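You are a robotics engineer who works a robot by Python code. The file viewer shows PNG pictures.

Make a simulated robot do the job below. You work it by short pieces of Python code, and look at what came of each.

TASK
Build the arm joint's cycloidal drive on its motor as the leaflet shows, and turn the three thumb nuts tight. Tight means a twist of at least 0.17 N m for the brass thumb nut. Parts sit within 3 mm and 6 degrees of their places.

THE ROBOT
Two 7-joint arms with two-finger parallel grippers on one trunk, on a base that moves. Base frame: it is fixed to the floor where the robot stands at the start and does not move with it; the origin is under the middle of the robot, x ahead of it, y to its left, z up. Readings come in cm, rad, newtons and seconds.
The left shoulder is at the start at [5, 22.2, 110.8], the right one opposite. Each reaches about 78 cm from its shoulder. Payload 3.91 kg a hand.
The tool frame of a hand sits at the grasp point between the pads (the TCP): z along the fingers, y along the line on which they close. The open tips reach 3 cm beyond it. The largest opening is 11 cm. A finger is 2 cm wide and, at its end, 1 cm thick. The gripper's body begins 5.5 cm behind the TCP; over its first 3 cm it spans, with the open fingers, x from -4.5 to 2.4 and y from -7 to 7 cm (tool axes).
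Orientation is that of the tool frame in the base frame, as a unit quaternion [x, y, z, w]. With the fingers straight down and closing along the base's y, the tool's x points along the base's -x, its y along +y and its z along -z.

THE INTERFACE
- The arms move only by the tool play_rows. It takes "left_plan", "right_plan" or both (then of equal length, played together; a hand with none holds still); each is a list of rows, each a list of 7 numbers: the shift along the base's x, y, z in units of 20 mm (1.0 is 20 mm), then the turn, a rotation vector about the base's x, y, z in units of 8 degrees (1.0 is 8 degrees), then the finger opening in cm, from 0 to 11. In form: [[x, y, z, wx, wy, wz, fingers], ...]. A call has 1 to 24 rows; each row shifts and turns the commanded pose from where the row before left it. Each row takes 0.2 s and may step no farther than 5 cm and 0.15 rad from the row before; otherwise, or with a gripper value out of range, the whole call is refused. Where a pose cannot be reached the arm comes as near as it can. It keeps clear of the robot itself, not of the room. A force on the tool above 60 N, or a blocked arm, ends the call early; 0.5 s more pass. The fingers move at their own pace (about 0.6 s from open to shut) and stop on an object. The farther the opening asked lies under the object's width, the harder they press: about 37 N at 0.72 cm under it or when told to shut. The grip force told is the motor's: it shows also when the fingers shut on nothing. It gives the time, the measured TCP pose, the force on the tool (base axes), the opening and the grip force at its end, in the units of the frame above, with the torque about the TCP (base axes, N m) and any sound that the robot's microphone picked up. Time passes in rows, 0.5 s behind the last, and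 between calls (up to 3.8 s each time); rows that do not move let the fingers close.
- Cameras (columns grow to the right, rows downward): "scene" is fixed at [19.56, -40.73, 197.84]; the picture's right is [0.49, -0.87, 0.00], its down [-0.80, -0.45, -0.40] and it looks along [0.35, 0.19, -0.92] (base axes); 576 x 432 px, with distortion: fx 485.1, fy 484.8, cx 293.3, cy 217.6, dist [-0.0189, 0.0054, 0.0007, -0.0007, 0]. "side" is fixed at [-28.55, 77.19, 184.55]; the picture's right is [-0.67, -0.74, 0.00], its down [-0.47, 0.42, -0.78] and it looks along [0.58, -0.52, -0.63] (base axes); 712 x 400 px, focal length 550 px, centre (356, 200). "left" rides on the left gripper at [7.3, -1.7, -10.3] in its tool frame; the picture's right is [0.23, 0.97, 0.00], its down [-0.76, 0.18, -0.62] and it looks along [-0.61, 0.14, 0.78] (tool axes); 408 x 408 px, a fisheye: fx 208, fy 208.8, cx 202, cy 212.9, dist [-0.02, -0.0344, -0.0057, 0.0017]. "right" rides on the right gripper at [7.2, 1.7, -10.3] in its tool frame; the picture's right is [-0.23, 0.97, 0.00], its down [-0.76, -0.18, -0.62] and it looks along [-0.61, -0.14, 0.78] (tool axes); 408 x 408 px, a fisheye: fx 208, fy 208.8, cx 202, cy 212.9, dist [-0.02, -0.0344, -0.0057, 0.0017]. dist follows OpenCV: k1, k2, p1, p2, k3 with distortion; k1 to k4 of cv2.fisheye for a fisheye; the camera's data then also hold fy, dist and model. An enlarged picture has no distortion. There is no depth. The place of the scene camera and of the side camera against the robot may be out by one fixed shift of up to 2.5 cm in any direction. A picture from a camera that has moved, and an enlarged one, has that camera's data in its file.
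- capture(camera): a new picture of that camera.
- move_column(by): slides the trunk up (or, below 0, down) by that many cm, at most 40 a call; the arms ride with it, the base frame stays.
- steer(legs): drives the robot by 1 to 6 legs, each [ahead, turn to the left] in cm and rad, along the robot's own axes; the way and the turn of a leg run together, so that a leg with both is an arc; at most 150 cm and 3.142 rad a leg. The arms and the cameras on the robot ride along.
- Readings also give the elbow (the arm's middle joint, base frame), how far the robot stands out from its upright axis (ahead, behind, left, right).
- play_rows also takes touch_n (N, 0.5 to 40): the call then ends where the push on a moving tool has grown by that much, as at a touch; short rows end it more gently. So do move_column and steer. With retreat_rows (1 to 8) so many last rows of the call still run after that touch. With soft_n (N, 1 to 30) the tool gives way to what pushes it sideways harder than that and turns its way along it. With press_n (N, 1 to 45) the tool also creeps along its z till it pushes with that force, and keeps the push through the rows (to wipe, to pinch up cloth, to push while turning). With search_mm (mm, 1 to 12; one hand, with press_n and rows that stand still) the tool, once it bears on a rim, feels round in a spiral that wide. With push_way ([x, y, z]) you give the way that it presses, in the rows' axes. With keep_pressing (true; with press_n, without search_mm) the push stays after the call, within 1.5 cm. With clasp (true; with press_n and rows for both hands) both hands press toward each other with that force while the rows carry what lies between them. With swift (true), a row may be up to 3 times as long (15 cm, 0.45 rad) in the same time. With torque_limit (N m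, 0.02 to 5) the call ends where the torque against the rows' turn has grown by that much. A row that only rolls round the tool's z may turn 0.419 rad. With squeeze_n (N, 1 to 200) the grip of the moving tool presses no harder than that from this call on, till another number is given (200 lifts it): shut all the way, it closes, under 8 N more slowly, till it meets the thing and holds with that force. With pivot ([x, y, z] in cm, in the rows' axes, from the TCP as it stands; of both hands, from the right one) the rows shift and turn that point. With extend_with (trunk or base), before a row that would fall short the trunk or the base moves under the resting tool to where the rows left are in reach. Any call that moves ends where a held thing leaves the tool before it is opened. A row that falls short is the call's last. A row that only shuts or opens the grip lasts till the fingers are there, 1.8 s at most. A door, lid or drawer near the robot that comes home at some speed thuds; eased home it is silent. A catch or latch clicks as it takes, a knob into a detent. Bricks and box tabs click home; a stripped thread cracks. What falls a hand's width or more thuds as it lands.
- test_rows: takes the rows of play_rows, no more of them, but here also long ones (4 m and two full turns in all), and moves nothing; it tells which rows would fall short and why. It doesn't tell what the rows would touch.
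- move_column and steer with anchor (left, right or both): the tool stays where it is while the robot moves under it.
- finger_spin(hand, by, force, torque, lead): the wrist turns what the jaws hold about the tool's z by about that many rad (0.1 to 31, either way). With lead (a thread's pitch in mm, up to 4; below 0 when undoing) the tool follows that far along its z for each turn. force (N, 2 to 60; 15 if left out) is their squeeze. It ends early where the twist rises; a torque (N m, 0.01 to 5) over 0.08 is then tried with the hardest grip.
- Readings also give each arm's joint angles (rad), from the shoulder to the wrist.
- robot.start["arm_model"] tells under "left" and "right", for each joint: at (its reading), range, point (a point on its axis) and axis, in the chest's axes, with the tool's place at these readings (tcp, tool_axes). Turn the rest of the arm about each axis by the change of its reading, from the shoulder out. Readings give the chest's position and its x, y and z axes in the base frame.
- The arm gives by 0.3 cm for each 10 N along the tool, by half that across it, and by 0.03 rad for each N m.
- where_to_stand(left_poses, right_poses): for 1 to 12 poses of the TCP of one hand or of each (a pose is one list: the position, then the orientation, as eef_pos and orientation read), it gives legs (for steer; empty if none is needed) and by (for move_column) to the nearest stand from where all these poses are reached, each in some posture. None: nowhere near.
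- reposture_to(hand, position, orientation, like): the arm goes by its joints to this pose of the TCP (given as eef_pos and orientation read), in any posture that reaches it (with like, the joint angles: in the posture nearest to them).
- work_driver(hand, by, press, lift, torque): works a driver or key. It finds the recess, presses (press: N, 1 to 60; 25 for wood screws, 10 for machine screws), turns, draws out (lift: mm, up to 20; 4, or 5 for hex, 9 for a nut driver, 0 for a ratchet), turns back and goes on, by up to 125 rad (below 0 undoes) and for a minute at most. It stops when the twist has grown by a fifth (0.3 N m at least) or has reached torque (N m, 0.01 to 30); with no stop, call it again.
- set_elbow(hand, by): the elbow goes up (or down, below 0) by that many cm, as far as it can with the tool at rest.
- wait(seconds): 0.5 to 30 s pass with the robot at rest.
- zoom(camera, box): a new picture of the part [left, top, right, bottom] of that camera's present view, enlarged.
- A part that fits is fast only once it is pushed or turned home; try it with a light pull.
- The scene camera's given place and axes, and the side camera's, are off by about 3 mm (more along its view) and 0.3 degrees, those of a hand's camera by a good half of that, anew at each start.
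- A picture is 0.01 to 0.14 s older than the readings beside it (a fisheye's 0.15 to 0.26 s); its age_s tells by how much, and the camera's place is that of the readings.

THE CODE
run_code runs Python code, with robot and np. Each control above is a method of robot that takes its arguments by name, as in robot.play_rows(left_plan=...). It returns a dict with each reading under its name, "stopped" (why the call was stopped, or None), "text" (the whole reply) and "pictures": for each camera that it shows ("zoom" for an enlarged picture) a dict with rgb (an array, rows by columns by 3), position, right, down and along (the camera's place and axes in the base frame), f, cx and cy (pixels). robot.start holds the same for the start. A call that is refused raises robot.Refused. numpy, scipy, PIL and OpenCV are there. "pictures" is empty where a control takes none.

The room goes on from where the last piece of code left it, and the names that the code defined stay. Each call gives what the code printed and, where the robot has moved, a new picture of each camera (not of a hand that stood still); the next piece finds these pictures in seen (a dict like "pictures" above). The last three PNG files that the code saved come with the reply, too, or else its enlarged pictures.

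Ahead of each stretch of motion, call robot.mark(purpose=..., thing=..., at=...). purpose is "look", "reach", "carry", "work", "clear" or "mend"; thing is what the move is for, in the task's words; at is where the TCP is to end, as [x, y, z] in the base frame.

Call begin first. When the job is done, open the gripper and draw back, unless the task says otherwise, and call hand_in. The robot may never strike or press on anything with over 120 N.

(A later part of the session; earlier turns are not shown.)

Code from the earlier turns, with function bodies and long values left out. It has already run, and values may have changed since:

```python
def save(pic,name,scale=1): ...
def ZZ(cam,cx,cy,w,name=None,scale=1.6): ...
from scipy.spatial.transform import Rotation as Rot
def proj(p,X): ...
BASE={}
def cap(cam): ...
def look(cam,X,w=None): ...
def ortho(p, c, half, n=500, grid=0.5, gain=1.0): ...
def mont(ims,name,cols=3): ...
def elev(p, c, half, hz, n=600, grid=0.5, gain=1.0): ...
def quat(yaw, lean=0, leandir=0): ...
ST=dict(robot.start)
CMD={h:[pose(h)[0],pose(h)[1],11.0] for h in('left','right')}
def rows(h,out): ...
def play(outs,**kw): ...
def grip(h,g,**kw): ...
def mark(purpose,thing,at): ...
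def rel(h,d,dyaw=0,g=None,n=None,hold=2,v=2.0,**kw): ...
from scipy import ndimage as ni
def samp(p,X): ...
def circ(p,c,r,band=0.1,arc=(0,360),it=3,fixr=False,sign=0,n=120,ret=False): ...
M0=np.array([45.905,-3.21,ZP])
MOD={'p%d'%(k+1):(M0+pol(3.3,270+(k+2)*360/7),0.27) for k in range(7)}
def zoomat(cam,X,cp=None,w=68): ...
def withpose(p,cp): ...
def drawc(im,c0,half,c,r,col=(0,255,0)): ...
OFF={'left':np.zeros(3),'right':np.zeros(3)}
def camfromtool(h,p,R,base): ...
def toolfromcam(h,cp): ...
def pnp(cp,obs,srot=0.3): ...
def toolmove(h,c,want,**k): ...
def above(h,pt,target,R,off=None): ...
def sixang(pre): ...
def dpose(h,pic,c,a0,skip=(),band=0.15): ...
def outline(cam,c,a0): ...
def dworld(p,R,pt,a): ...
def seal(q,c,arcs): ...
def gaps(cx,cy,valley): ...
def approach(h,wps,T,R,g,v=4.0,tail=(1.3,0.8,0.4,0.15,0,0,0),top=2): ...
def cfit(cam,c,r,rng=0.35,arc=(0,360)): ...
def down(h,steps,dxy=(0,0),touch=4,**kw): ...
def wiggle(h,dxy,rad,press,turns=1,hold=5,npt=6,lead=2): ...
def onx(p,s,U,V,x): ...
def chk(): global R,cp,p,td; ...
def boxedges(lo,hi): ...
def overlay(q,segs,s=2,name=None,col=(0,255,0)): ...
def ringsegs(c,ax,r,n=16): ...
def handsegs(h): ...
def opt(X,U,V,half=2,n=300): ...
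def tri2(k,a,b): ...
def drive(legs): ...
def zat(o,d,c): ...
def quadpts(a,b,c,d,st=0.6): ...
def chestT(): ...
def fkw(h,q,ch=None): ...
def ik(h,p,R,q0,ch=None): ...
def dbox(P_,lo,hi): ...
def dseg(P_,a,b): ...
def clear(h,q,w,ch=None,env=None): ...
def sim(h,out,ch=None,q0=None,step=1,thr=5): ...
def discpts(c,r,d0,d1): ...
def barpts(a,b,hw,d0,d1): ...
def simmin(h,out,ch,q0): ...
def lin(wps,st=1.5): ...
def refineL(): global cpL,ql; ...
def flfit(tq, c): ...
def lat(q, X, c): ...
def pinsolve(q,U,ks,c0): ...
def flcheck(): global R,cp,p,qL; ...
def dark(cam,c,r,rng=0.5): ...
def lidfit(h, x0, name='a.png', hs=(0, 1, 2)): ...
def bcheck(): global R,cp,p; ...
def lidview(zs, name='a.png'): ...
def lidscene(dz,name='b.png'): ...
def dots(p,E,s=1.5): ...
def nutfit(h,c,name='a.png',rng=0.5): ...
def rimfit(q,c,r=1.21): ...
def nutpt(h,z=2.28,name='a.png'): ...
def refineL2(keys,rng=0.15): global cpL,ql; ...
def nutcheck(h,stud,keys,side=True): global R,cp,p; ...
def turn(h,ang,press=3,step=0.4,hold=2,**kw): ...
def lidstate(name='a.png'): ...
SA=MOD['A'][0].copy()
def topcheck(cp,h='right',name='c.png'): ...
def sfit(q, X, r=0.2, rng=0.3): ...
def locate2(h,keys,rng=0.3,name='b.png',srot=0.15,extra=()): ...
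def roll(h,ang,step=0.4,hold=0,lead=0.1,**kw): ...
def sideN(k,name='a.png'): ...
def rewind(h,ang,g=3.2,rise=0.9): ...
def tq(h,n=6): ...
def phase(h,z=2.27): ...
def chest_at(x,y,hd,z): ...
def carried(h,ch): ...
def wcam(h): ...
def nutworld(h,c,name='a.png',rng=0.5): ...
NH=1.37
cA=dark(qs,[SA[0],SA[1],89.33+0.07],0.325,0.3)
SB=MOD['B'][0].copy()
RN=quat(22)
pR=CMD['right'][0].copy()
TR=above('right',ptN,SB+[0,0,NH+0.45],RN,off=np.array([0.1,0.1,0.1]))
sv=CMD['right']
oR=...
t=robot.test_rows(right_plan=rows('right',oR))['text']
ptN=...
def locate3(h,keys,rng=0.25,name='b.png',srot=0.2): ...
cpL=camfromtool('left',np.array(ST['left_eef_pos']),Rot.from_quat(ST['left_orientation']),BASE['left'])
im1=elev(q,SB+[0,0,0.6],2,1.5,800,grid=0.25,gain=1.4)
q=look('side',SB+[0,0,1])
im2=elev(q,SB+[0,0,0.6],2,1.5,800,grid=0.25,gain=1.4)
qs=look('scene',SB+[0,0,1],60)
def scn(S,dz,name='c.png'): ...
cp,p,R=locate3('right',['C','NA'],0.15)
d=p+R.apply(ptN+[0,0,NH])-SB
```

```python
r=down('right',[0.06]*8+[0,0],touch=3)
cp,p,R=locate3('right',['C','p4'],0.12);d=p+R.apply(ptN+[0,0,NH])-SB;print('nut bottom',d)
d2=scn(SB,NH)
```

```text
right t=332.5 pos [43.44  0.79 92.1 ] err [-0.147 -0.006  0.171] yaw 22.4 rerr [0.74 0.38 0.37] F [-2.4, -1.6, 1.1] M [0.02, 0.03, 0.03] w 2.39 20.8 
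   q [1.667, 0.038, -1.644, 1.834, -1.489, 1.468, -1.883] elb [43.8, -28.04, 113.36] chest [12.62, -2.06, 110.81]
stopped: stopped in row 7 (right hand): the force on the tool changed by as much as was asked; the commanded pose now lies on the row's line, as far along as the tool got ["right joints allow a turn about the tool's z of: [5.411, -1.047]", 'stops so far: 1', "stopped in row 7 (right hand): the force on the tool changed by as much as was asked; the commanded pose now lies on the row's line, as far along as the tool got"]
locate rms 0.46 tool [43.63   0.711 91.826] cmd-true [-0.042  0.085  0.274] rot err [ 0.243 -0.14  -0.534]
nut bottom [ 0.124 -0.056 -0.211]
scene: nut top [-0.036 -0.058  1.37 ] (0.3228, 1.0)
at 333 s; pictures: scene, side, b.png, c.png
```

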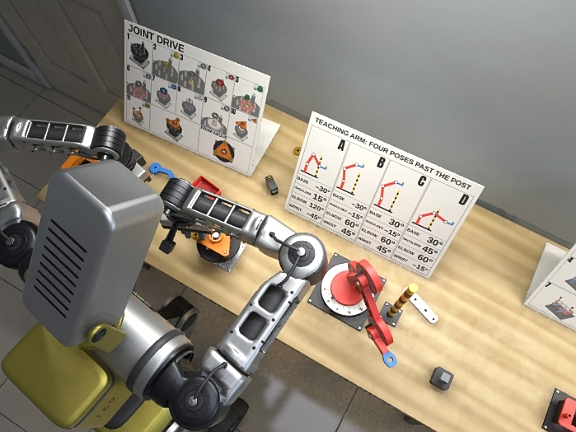

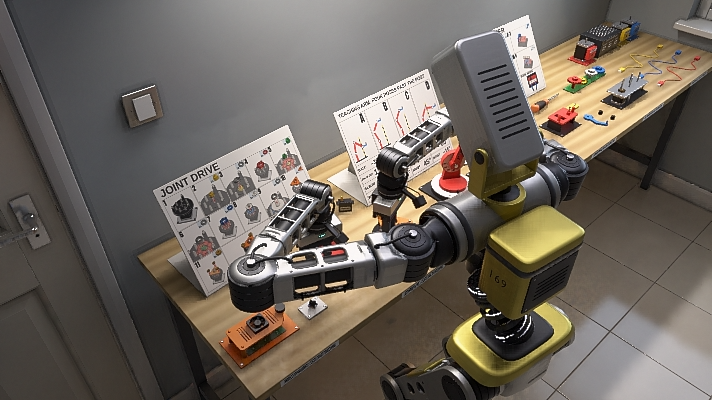

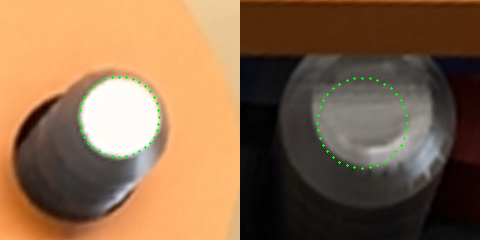

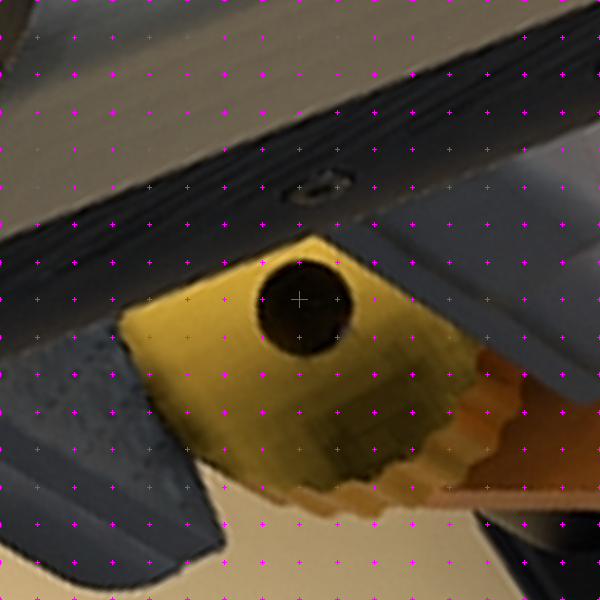

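```python
def turn2(h,ang,pt,press=3,step=0.4,hold=1,dxy=(0,0),**kw):
    p0,R0,g=CMD[h];n=int(np.ceil(abs(ang)/step))+1;w=np.ones(n);w[0]=.5;w[-1]=.5;s=np.cumsum(w)/w.sum()*ang
    e=np.array([pt[0],pt[1],0]);c=p0+R0.apply(e)+[dxy[0],dxy[1],0];o=[]
    for a in s:
        Ra=R0*Rot.from_rotvec([0,0,a]);o.append([c-Ra.apply(e),Ra,g])
    o+=[o[-1]]*hold
    r=play({h:o},press_n=press,**kw)
    if not r['stopped']: CMD[h][0][:2]=o[-1][0][:2];CMD[h][1]=o[-1][1]
    return r
def sideB(S,name='a.png',cam='left',cpx=None):
    q=withpose(zoomat(cam,S+[0,0,0.6],cpx or cpL,68),cpx or cpL);mont([elev(q,S+[0,0,0.6],2,1.5,1000,grid=0.25,gain=1.4)],name)
sideB(SB,'b.png')
mark('work','thumb nut 2',CMD['right'][0])
r=turn2('right',4.3,ptN,dxy=(-0.03,-0.02),torque_limit=0.15)
sideB(SB);ptN=nutpt('right',2.26,'c.png')
```

```text
right t=335.6 pos [43.56  0.96 92.03] err [-0.115  0.199 -0.07 ] yaw 135.6 rerr [-0.19  0.45 -0.04] F [-1.9, 1.6, 2.7] M [0.0, 0.02, -0.02] w 2.39 20.6 
   q [1.794, 0.014, -1.752, 1.82, -1.384, 1.347, 2.4] elb [43.46, -27.23, 117.02] chest [12.61, -2.03, 110.81]
stopped: None ["right joints allow a turn about the tool's z of: [1.047, -5.411]", 'stops so far: 1']
hole [-0.06   0.002  2.26 ] 0.3239 1.0 far rim [-0.043 -0.016  2.26 ] 1.2274 0.67 rim [-0.059 -0.006  2.26 ] 1.2317 0.62
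nut in tool [-0.067  0.     2.271] 1.2209 0.0277
at 336 s; pictures: scene, right, side, b.png, a.png, c.png
```

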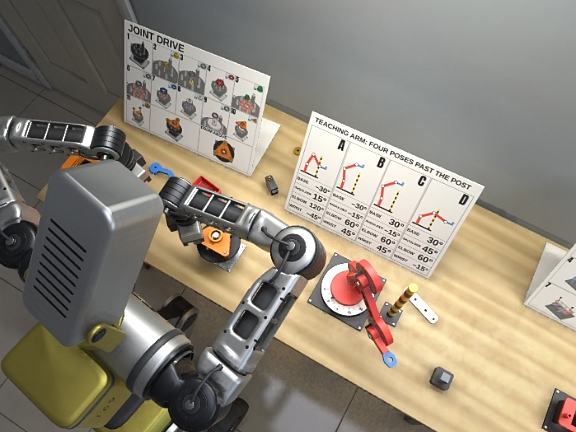

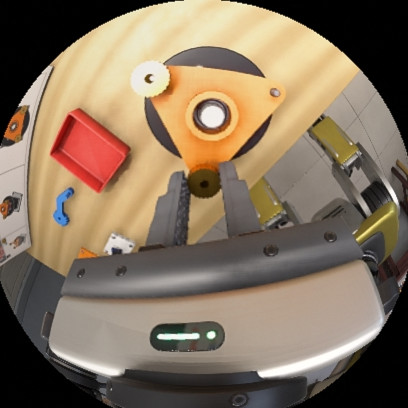

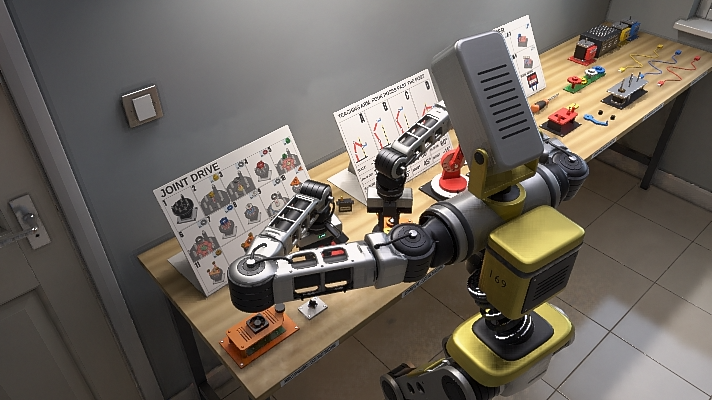

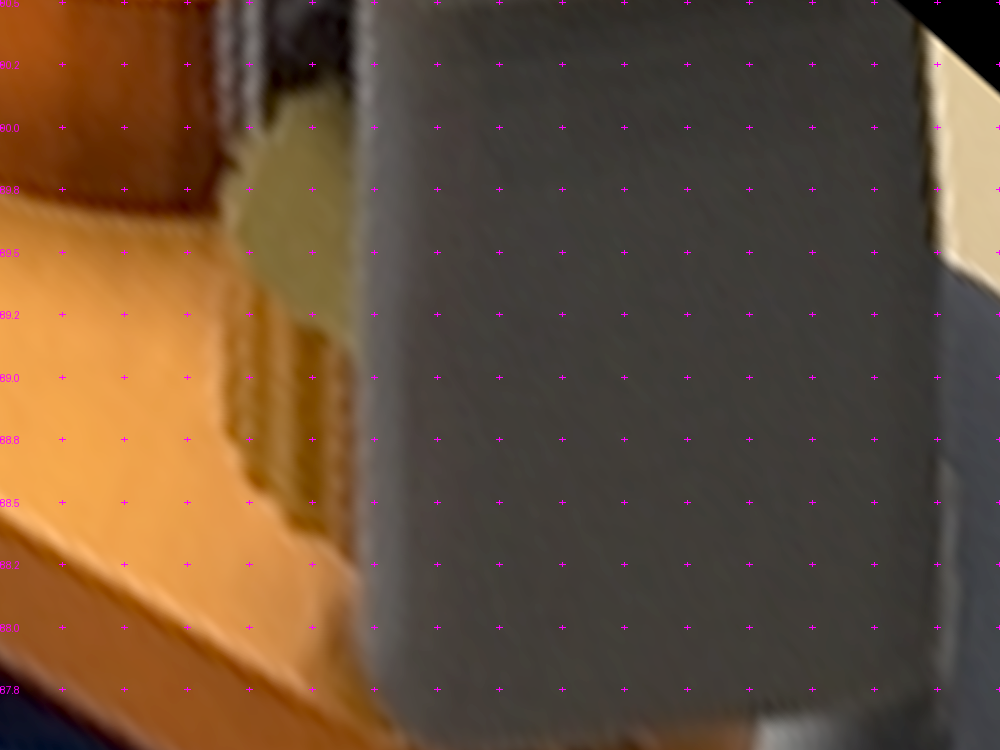

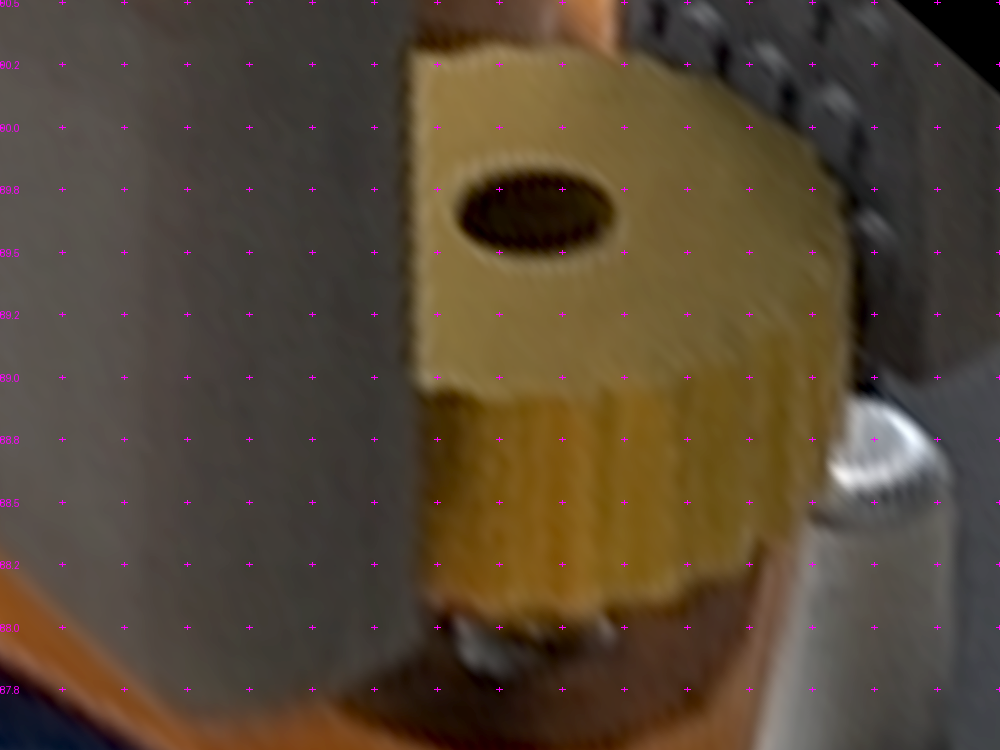

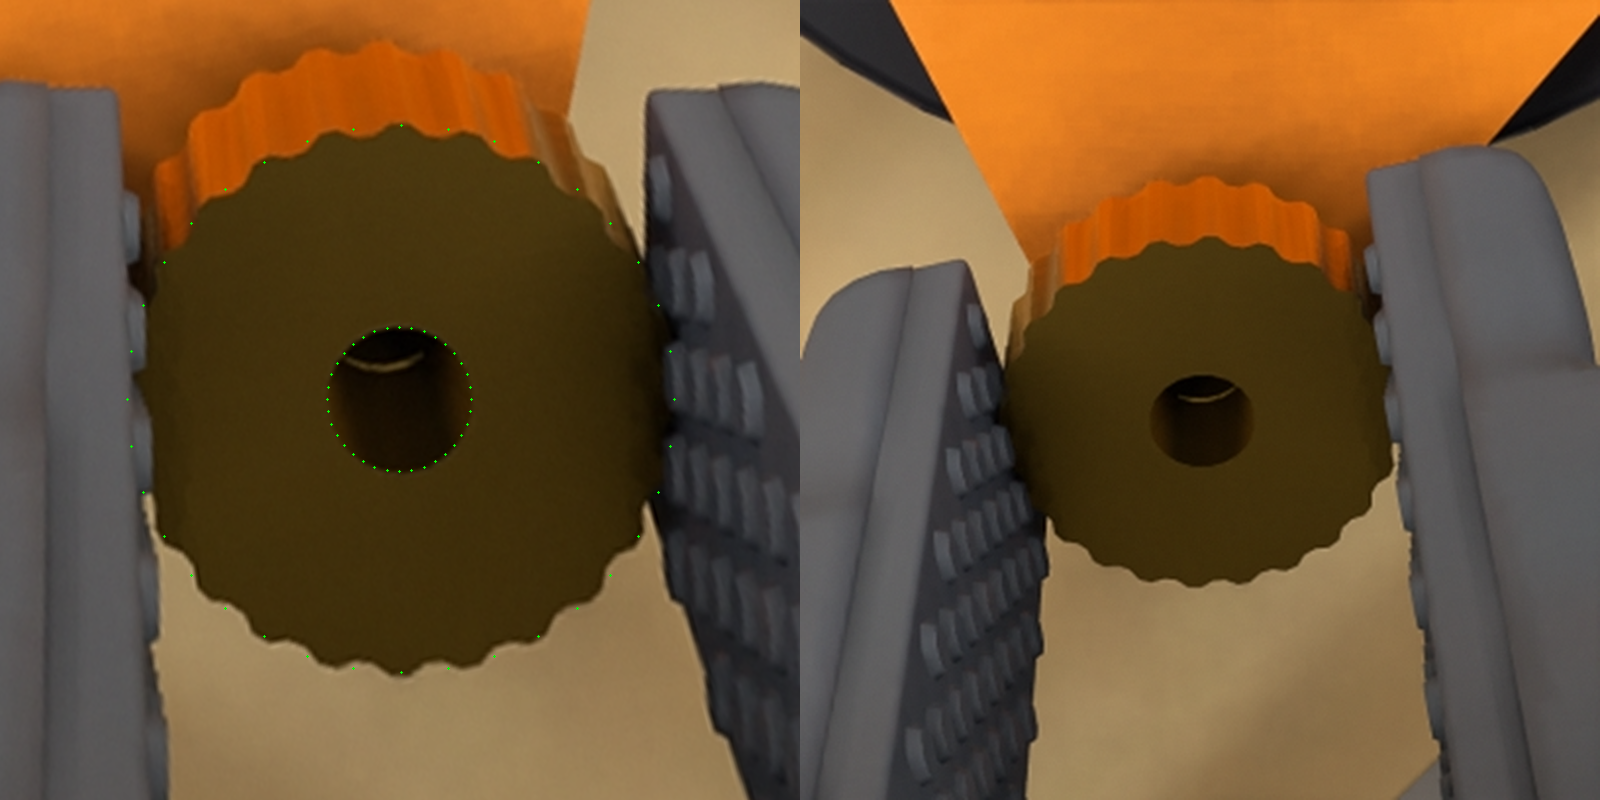

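```python
OFF['right']=np.array([0.1,-0.1,0.05])
cp,p,R=locate3('right',['C','NA'],0.2);print('nut top',p+R.apply(ptN)-SB)
```

```text
locate rms 0.06 tool [43.71   1.106 92.562] cmd-true [-0.035 -0.345 -0.532] rot err [-0.01  -0.01   0.131]
nut top [0.09  0.285 1.881]
at 336 s; pictures: b.png
```

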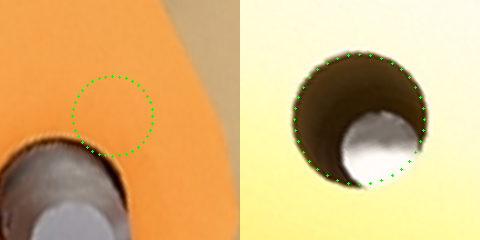

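```python
def sfit(q,X,r=0.2,rng=0.3):
    X=np.array(X,float);a=np.linspace(0,2*np.pi,32,endpoint=False);e=np.c_[np.cos(a),np.sin(a),0*a]
    g=np.arange(-rng,rng+1e-9,0.01);D=np.array([[i,j,0] for i in g for j in g])
    C=[samp(q,X+D[:,None,:]+e[None]*rr) for rr in(0.06,0.12,r-0.03,r+0.025)];I=[np.log(c.mean(2)+10) for c in C]
    ins=np.concatenate(I[:3],1);sat=((C[2].max(2)-C[2].min(2))/(C[2].max(2)+10)).mean(1)
    s=np.sqrt(np.abs(I[3]-I[2])+1e-4).mean(1)-2.5*ins.std(1)-2*np.maximum(sat-0.25,0)
    c=X+D[s.argmax()];c2=circ(q,c,r,0.03,fixr=True,it=1)[0]
    return c2 if np.linalg.norm(c2-c)<0.03 else c
OFF['right']=np.array([0.1,-0.1,0.05])
cp,p,R=locate3('right',['C','NA'],0.35);print('nut top',p+R.apply(ptN)-SB)
```

```text
locate rms 1.11 tool [43.631  0.892 92.09 ] cmd-true [ 0.044 -0.131 -0.06 ] rot err [-0.201 -0.176  2.306]
nut top [0.016 0.061 1.408]
at 336 s; pictures: b.png
```

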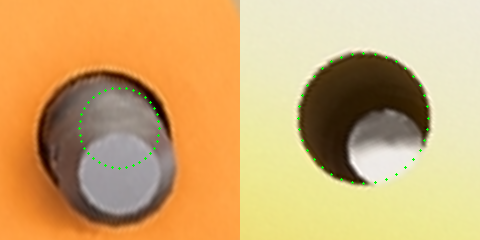

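```python
cap('right');pr=camfromtool('right',np.array(ST['right_eef_pos']),Rot.from_quat(ST['right_orientation']),BASE['right'])
PP={k:zoomat('right',MOD[k][0],pr) for k in('C','NA')}
mont([ortho(withpose(PP[k],pr),MOD[k][0],1.0,500,grid=0.2) for k in PP],'a.png')
for k in PP: print(k,dark(withpose(PP[k],pr),MOD[k][0],MOD[k][1],0.4)[0]-MOD[k][0])
print(ST['right_eef_pos'],ST['right_orientation'])
```

```text
C [-0.312  0.154  0.   ]
NA [-0.264 -0.232  0.   ]
[43.56, 0.96, 92.03] [0.926, -0.378, -0.003, 0.003]
at 336 s; pictures: a.png
```

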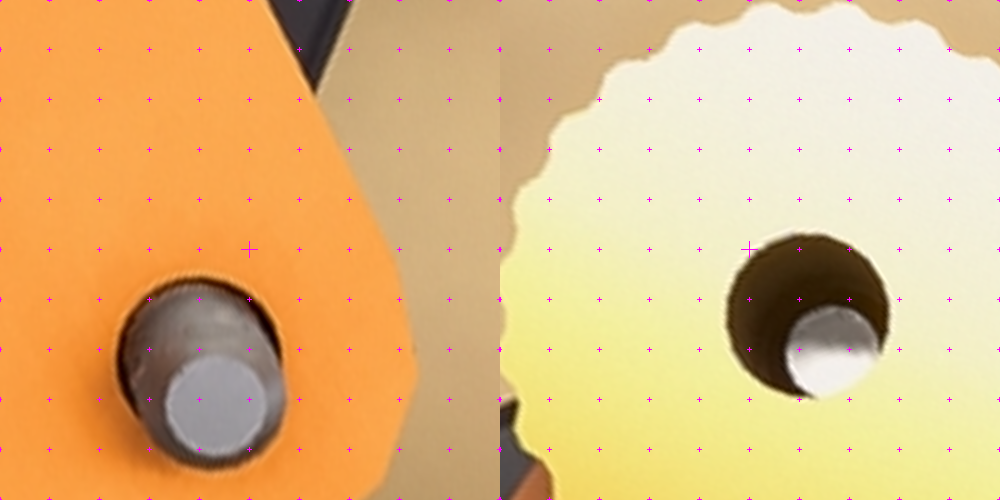

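```python
qs=look('scene',M0+[0,0,1],60);save(qs,'a.png',2)
print('C',sfit(qs,MOD['C'][0]+[0,0,0.07],0.2,0.2)-MOD['C'][0],'NA',dark(qs,MOD['NA'][0]+[0,0,0.07],0.325,0.3)[0]-MOD['NA'][0])
r=robot.capture(camera='right');pc=r['pictures']['right'];print({k:pc[k] for k in pc if k!='rgb'});print(r['text'][:600]);print(pr['position'],pr['right'],pr['along'])
save(pc,'b.png',2)
```

```text
C [-0.016  0.04   0.07 ] NA [-0.042  0.29   0.07 ]
{'position': array([ 47.7 ,  -5.35, 102.33]), 'right': array([-0.845, -0.534,  0.009]), 'down': array([-0.412,  0.662,  0.625]), 'along': array([-0.34 ,  0.525, -0.78 ]), 'f': 208.0, 'cx': 202.0, 'cy': 212.9, 'fy': 208.8, 'dist': array([-0.02 , -0.034, -0.006,  0.002]), 'model': 'fisheye', 'age_s': 0.223}
taken
[ 47.757  -5.165 102.318] [-0.843 -0.537  0.008] [-0.341  0.523 -0.781]
at 336 s; pictures: a.png, b.png
```

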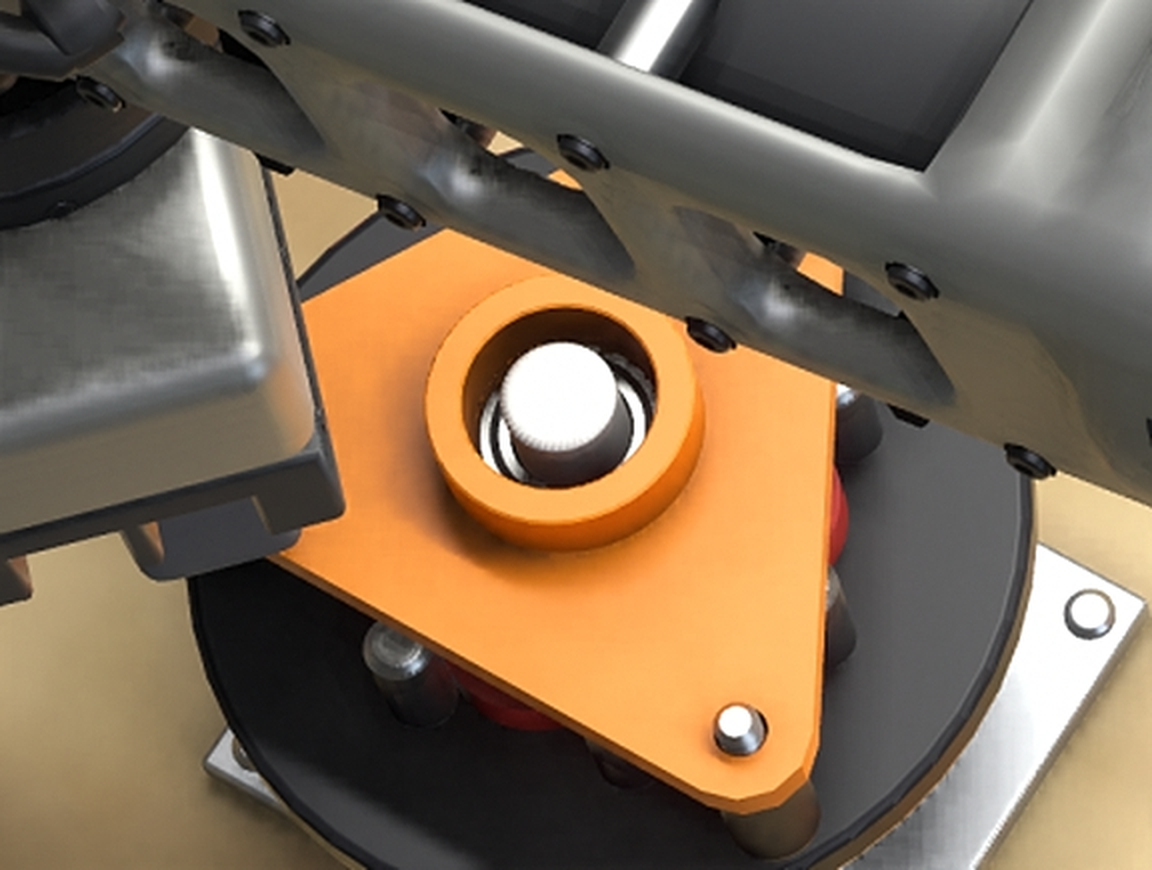

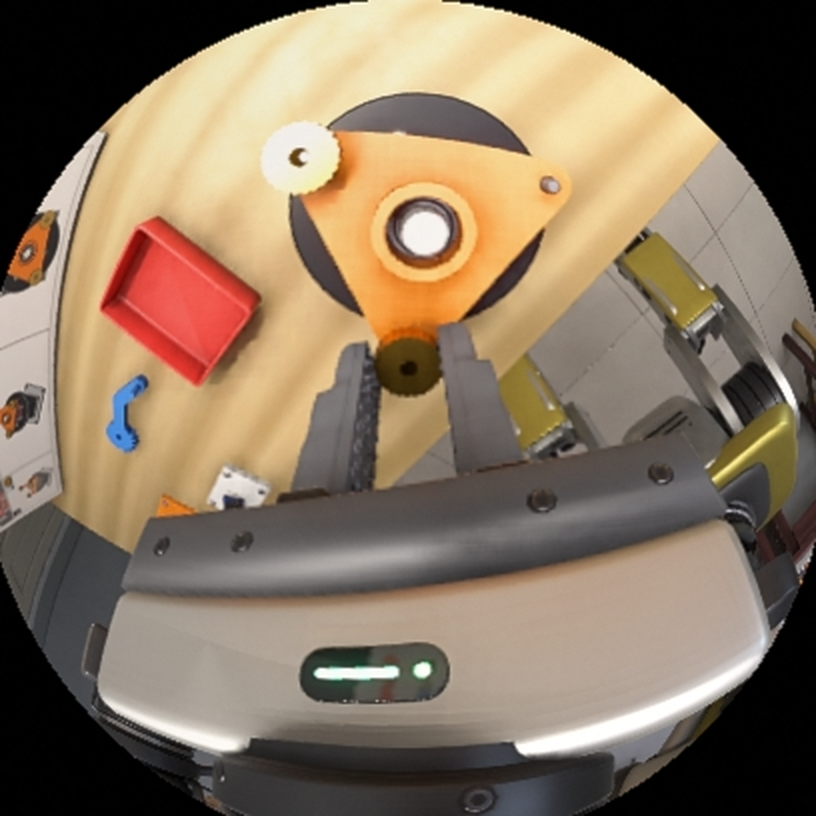

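```python
best=None
for dy in(3.2,):
    Rr=Rot.from_euler('z',dy,degrees=True)*Rot.from_quat(ST['right_orientation']);pr=camfromtool('right',np.array(ST['right_eef_pos'])+[0.1,-0.1,-0.05],Rr,BASE['right'])
    ob=[];ims=[]
    for k in PP:
        X,r_=MOD[k];q=withpose(PP[k],pr);c=sfit(q,X,r_,0.2) if k=='C' else dark(q,X,r_,0.2)[0];ob.append((X,PP[k],*proj(q,c)[0]));ims.append(drawc(ortho(q,X,0.6,240,grid=0),X,0.6,c,r_))
    cp,x,er=pnp(pr,ob,0.3);p,R=toolfromcam('right',cp);print(x,er,'nut top',p+R.apply(ptN)-SB);mont(ims,'b.png')
```

```text
[-0.026 -0.025 -0.187 -0.    -0.     0.004] [[ 0.009 -0.08 ]
 [-0.008  0.072]] nut top [-0.01  -0.015  1.108]
at 336 s; pictures: b.png
```

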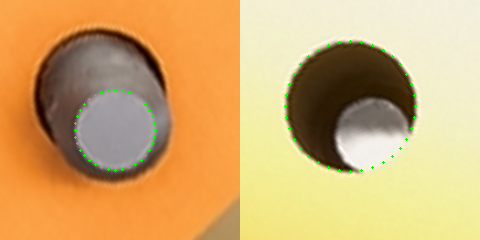

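```python
def rewind(h,ang,g=3.05,rise=0.95,d=(0,0,0),hold=2):
    p0,R0,_=CMD[h];o=[[p0.copy(),R0,g]];d=np.array(d,float)
    head=[0.03,0.15];tail=[0.25,0.08,0]+[0]*hold;mid=ang-sum(head)-sum(tail);n=int(np.ceil(mid/0.41))
    A=np.cumsum(head+[mid/n]*n+tail);Zs=[0.55*rise,0.92*rise]+[rise]*n+[0.8*rise,0.4*rise,0.1*rise]+[0]*hold
    o+=[[p0+[0,0,z]+d*min(1,a/2),R0*Rot.from_rotvec([0,0,-a]),g] for a,z in zip(A,Zs)]
    return play({h:o})
d=CMD['right'][1].apply([ptN[0],0,0])+[-0.03,0.025,0.05]
r=rewind('right',4.55,d=d)
ptN=nutpt('right',2.26,'c.png');sideB(SB)
```

```text
right t=339.5 pos [43.57  0.93 91.99] err [-0.027  0.097 -0.09 ] yaw 36.5 rerr [0.69 0.47 0.15] F [-0.3, 0.1, -0.5] M [-0.01, -0.02, 0.01] w 3.09 0.0 
   q [1.614, 0.042, -1.604, 1.831, -1.529, 1.518, -2.133] elb [44.07, -28.2, 112.22] chest [12.64, -2.05, 110.81]
stopped: None ["right joints allow a turn about the tool's z of: [5.585, -0.873]", 'stops so far: 1']
hole [0.089 0.081 2.26 ] 0.3216 1.0 far rim [0.079 0.072 2.26 ] 1.211 0.67 rim [0.089 0.064 2.26 ] 1.2118 0.72
nut in tool [0.041 0.072 2.344] 1.2139 0.0276
at 340 s; pictures: scene, right, side, c.png, a.png
```

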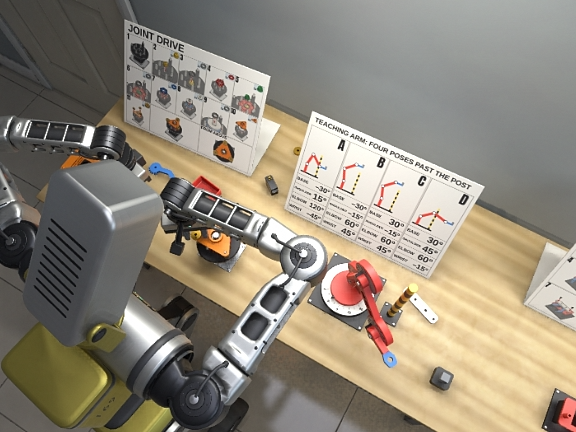

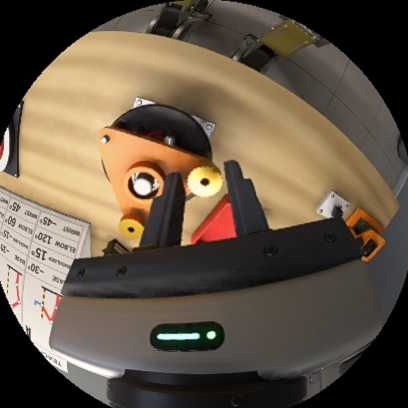

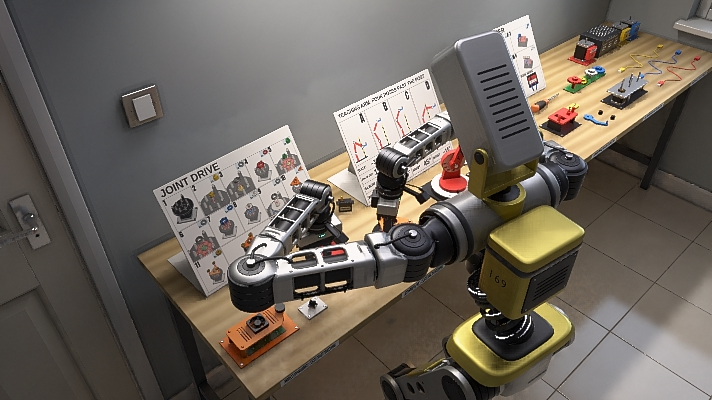

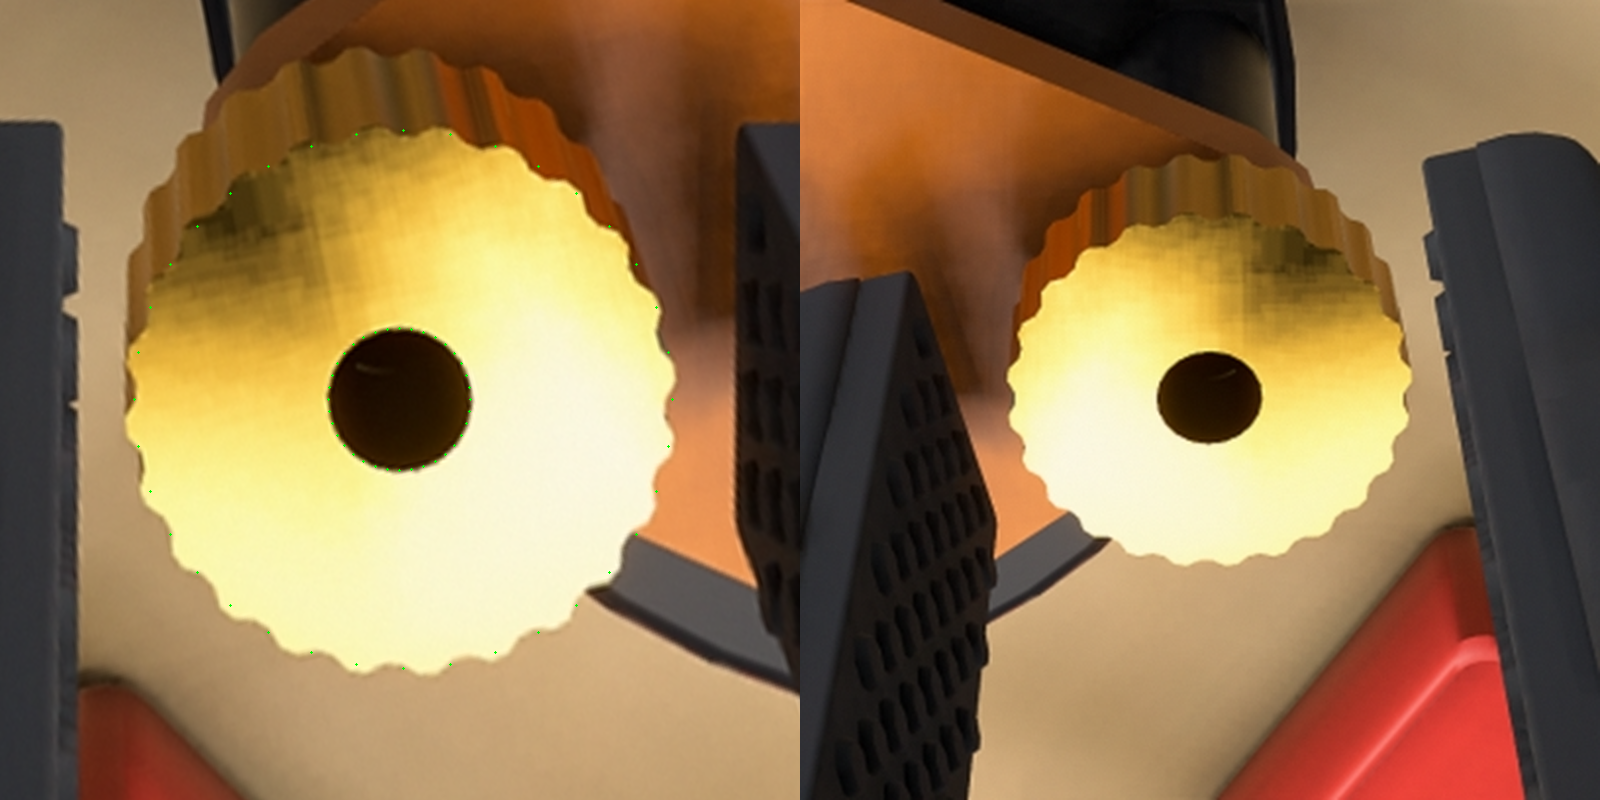

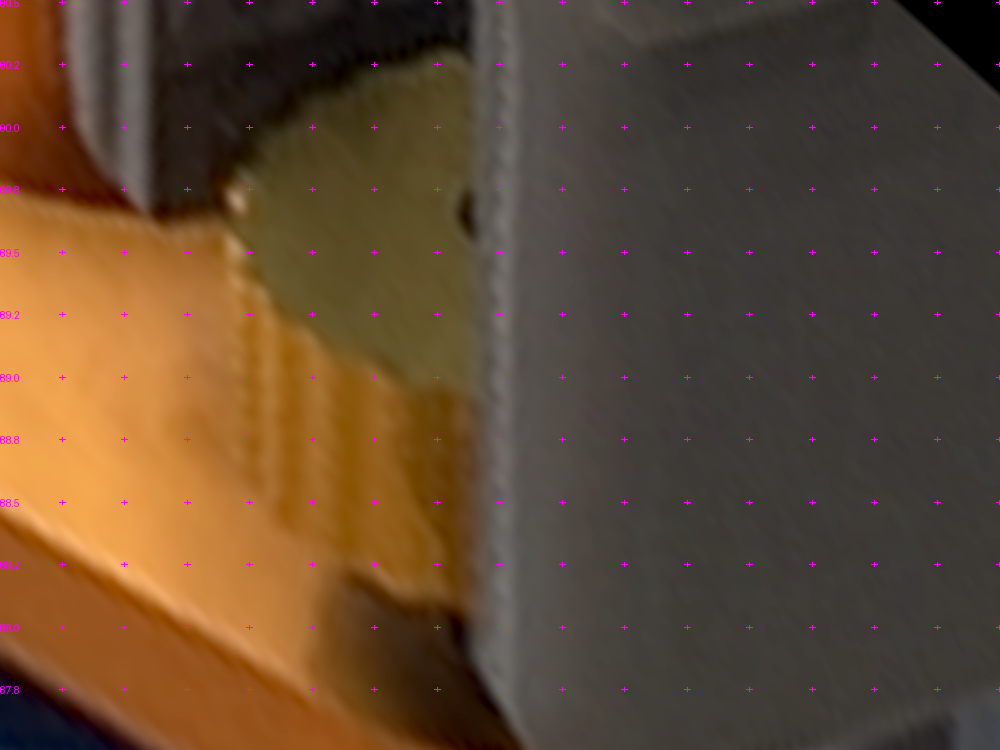

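```python
def holez(S,cam='left',cpx=None,zc=1.2):
    # height of the nut's hole in the other hand's side view (relative measure)
    q=withpose(zoomat(cam,S+[0,0,0.6],cpx or cpL,68),cpx or cpL);im=np.asarray(elev(q,S+[0,0,zc],0.8,0.6,400,grid=5)).astype(float).mean(2)
    m=ni.gaussian_filter(im,2);m[:,:20]=255;yy,xx=np.unravel_index(ni.gaussian_filter(m,(12,25)).argmin(),m.shape);lab,_=ni.label(m<(m[yy,xx]+np.percentile(m,70))/2);cy,cx=ni.center_of_mass(lab==lab[yy,xx])
    return round(zc+0.6-(cy+.5)/250,3),round((cx+.5)/250-0.8,3),int((lab==lab[yy,xx]).sum())
def stroke(h,ang=4.55,step=0.4,lim=0.1):
    grip(h,0,squeeze_n=12);return roll(h,ang,step,torque_limit=lim)
dcor=CMD['right'][1].apply([ptN[0],ptN[1],0])
r,a=stroke('right');print(holez(SB));sideB(SB)
```

```text
right t=340.6 pos [43.53  0.99 91.99] err [-0.067  0.157 -0.09 ] yaw 36.5 rerr [0.58 0.43 0.15] F [-2.1, 3.5, -0.2] M [0.01, -0.02, 0.04] w 2.42 10.6 
   q [1.616, 0.04, -1.604, 1.831, -1.529, 1.518, -2.131] elb [44.07, -28.2, 112.22] chest [12.62, -2.02, 110.81]
stopped: None ["right joints allow a turn about the tool's z of: [5.585, -0.873]", 'stops so far: 1']
right t=343.6 pos [43.55  1.   91.93] err [-0.047  0.167 -0.078] yaw 135.9 rerr [-0.15  0.55  0.32] F [-0.8, 0.4, 1.7] M [0.0, 0.07, -0.01] w 2.43 10.4 
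   q [1.724, 0.019, -1.71, 1.822, -1.445, 1.403, 2.409] elb [43.64, -27.26, 115.52] chest [12.64, -2.03, 111.31]
stopped: None ["right joints allow a turn about the tool's z of: [1.047, -5.411]", 'stops so far: 1']
turned 4.55
(np.float64(1.182), np.float64(0.162), 10757)
at 344 s; pictures: scene, right, side, a.png
```

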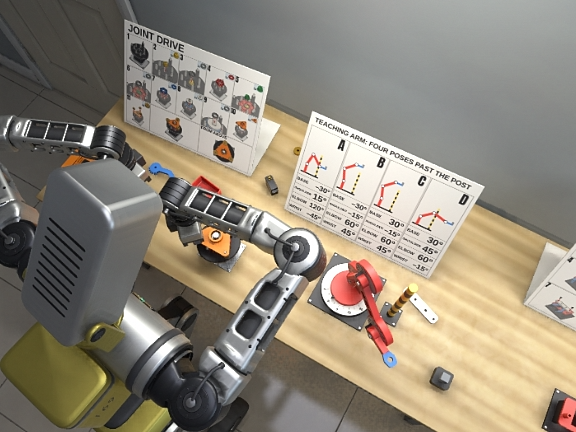

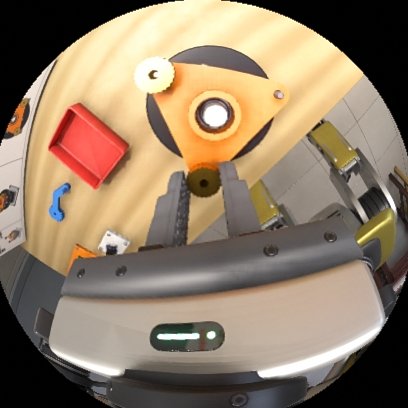

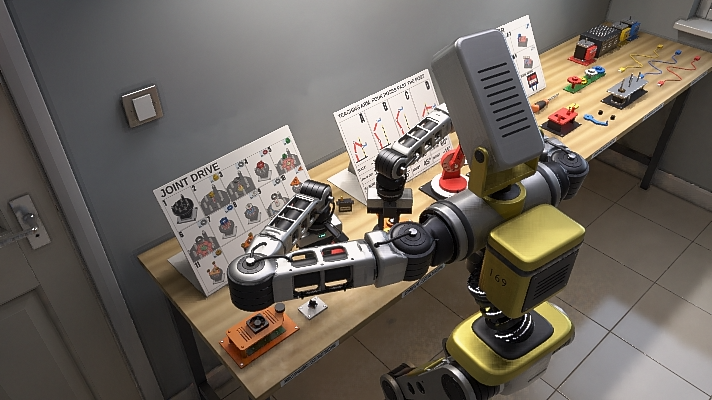

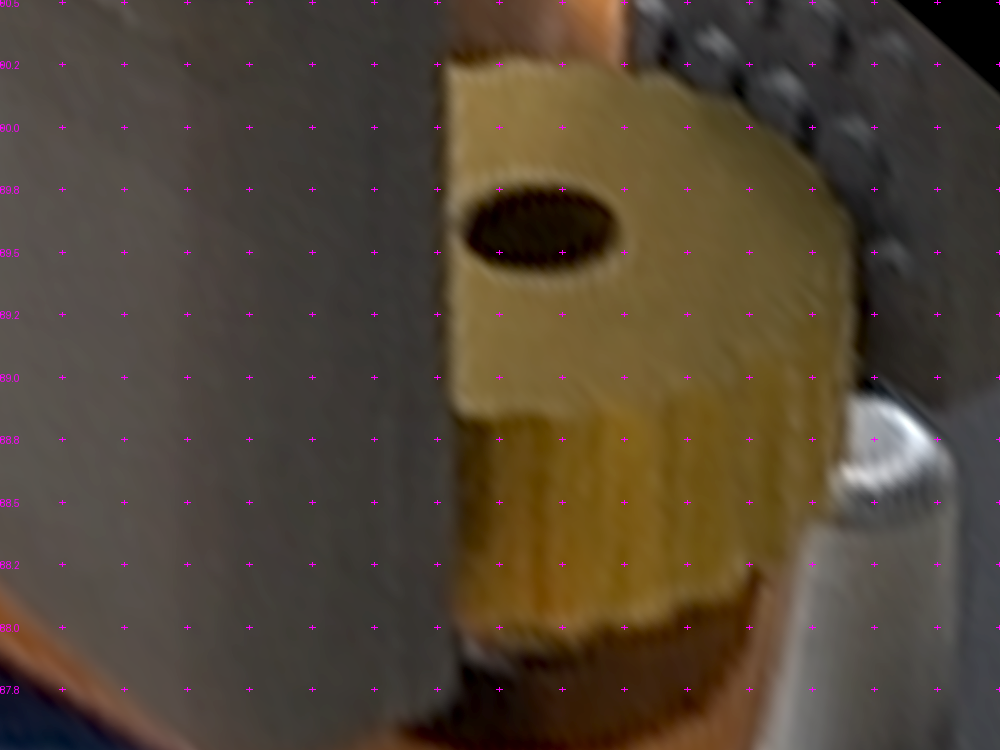

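```python
import io,contextlib
def quiet(f,*a,**k):
    with contextlib.redirect_stdout(io.StringIO()): return f(*a,**k)
def cycles(h,n,S,ang=4.55,side=True,first=4.55):
    global dcor,ptN
    back=first
    for i in range(n):
        r=quiet(rewind,h,back,d=0.7*dcor)
        if r['stopped']: print('rewind',r['stopped']);return
        ptN=quiet(nutpt,h,2.28,'c.png');print('nut in tool',ptN,'F',ST[h+'_force'])
        if np.hypot(*ptN[:2])>0.2 or abs(ptN[2]-2.3)>0.25: print('off centre');return
        dcor=CMD[h][1].apply([ptN[0],ptN[1],0.5*(ptN[2]-2.28)])
        r,a=quiet(stroke,h,ang);back=a
        print('turned %.2f'%a,r['stopped'],'F',ST[h+'_force'],'M',ST[h+'_moment'],'z',ST[h+'_eef_pos'][2],holez(S) if side else '')
        if r['stopped']: return a
    return a
a=cycles('right',3,SB);sideB(SB)
```

```text
nut in tool [-0.15  -0.046  2.26 ] F [-0.4, 0.2, -0.4]
turned 4.55 None F [2.7, 0.5, 1.5] M [0.1, -0.2, 0.0] z 91.89 (np.float64(1.103), np.float64(0.168), 10952)
nut in tool [ 0.203 -0.031  2.087] F [0.3, -0.7, -0.3]
off centre
at 356 s; pictures: scene, right, side, c.png, a.png
```

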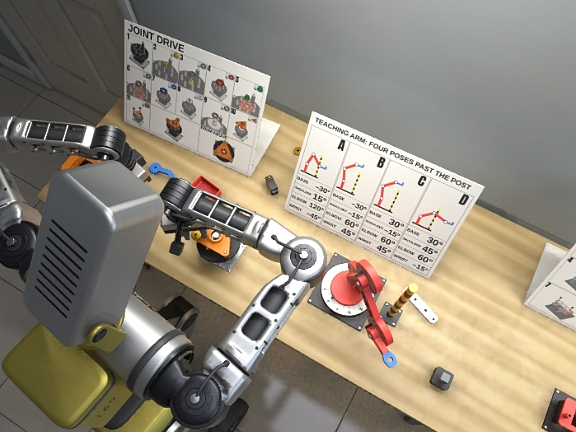

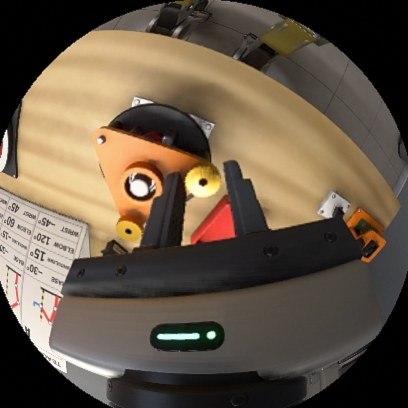

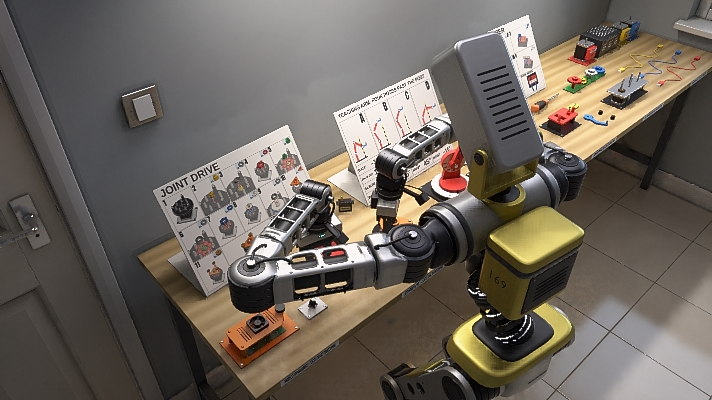

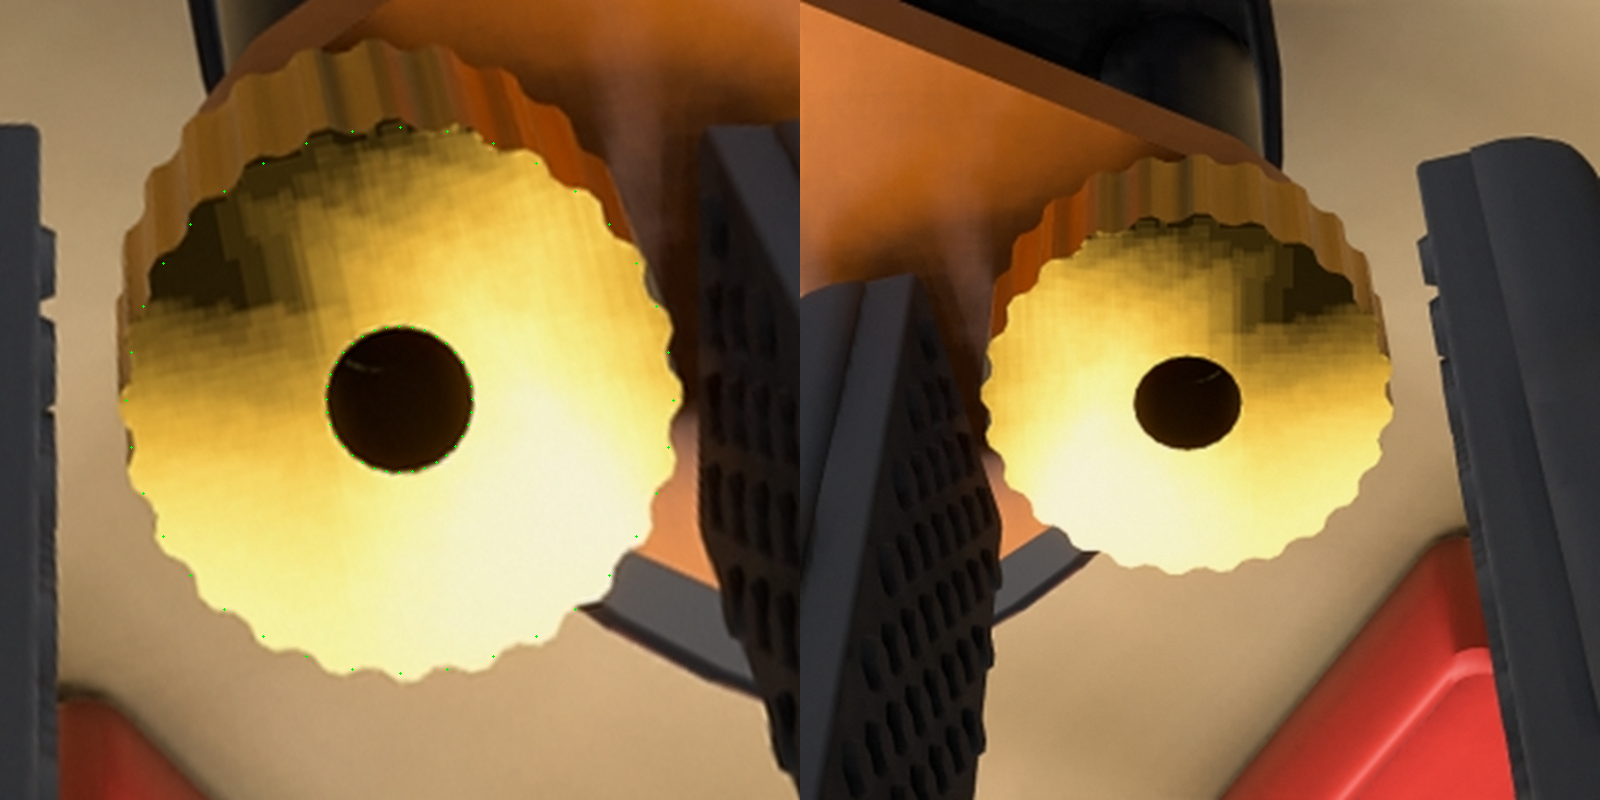

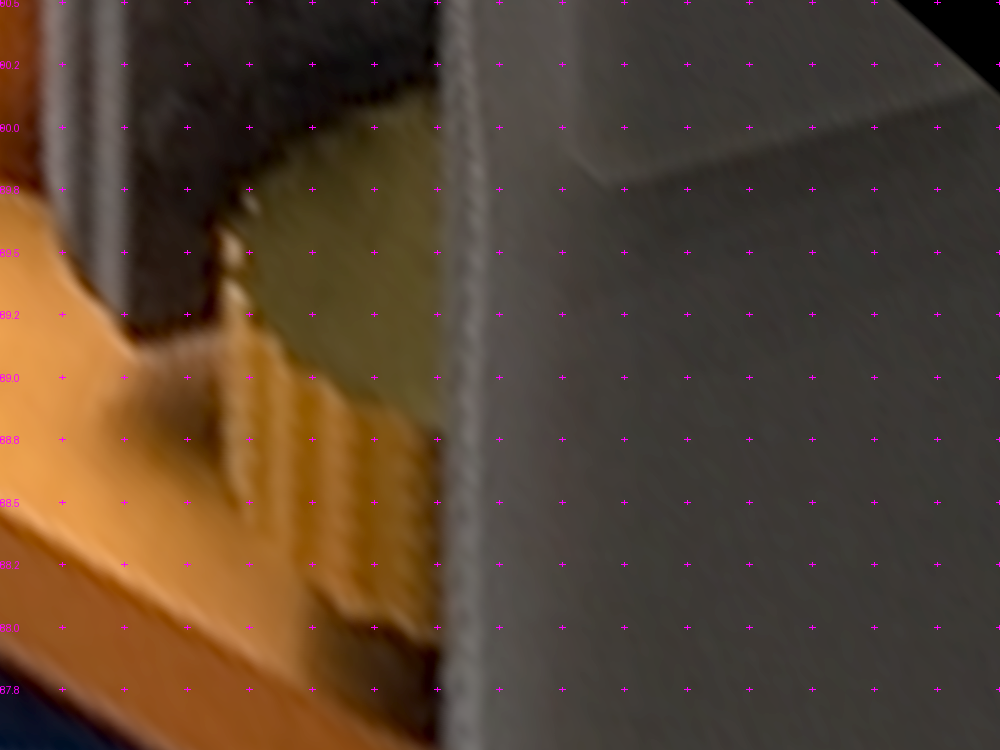

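```python
r=quiet(toolmove,'right',[0.11,0,0],[0,0,0.1],n=1,hold=1)
ptN=quiet(nutpt,'right',2.28,'c.png');print(ptN)
r,a=quiet(stroke,'right');print('turned %.2f'%a,r['stopped'],ST['right_force'],ST['right_moment'],holez(SB))
dcor=np.zeros(3)
if not r['stopped']: a=cycles('right',1,SB)
sideB(SB)
```

```text
[ 0.155 -0.045  2.151]
turned 4.55 None [-1.2, 1.1, 2.2] [0.07, -0.03, -0.02] (np.float64(1.031), np.float64(0.145), 10762)
nut in tool [-0.11   0.095  2.318] F [-0.7, -0.3, 0.1]
turned 4.55 None F [-1.2, 2.4, 2.7] M [0.13, 0.04, 0.02] z 91.66 (np.float64(0.949), np.float64(0.136), 10963)
at 368 s; pictures: scene, right, side, c.png, a.png
```

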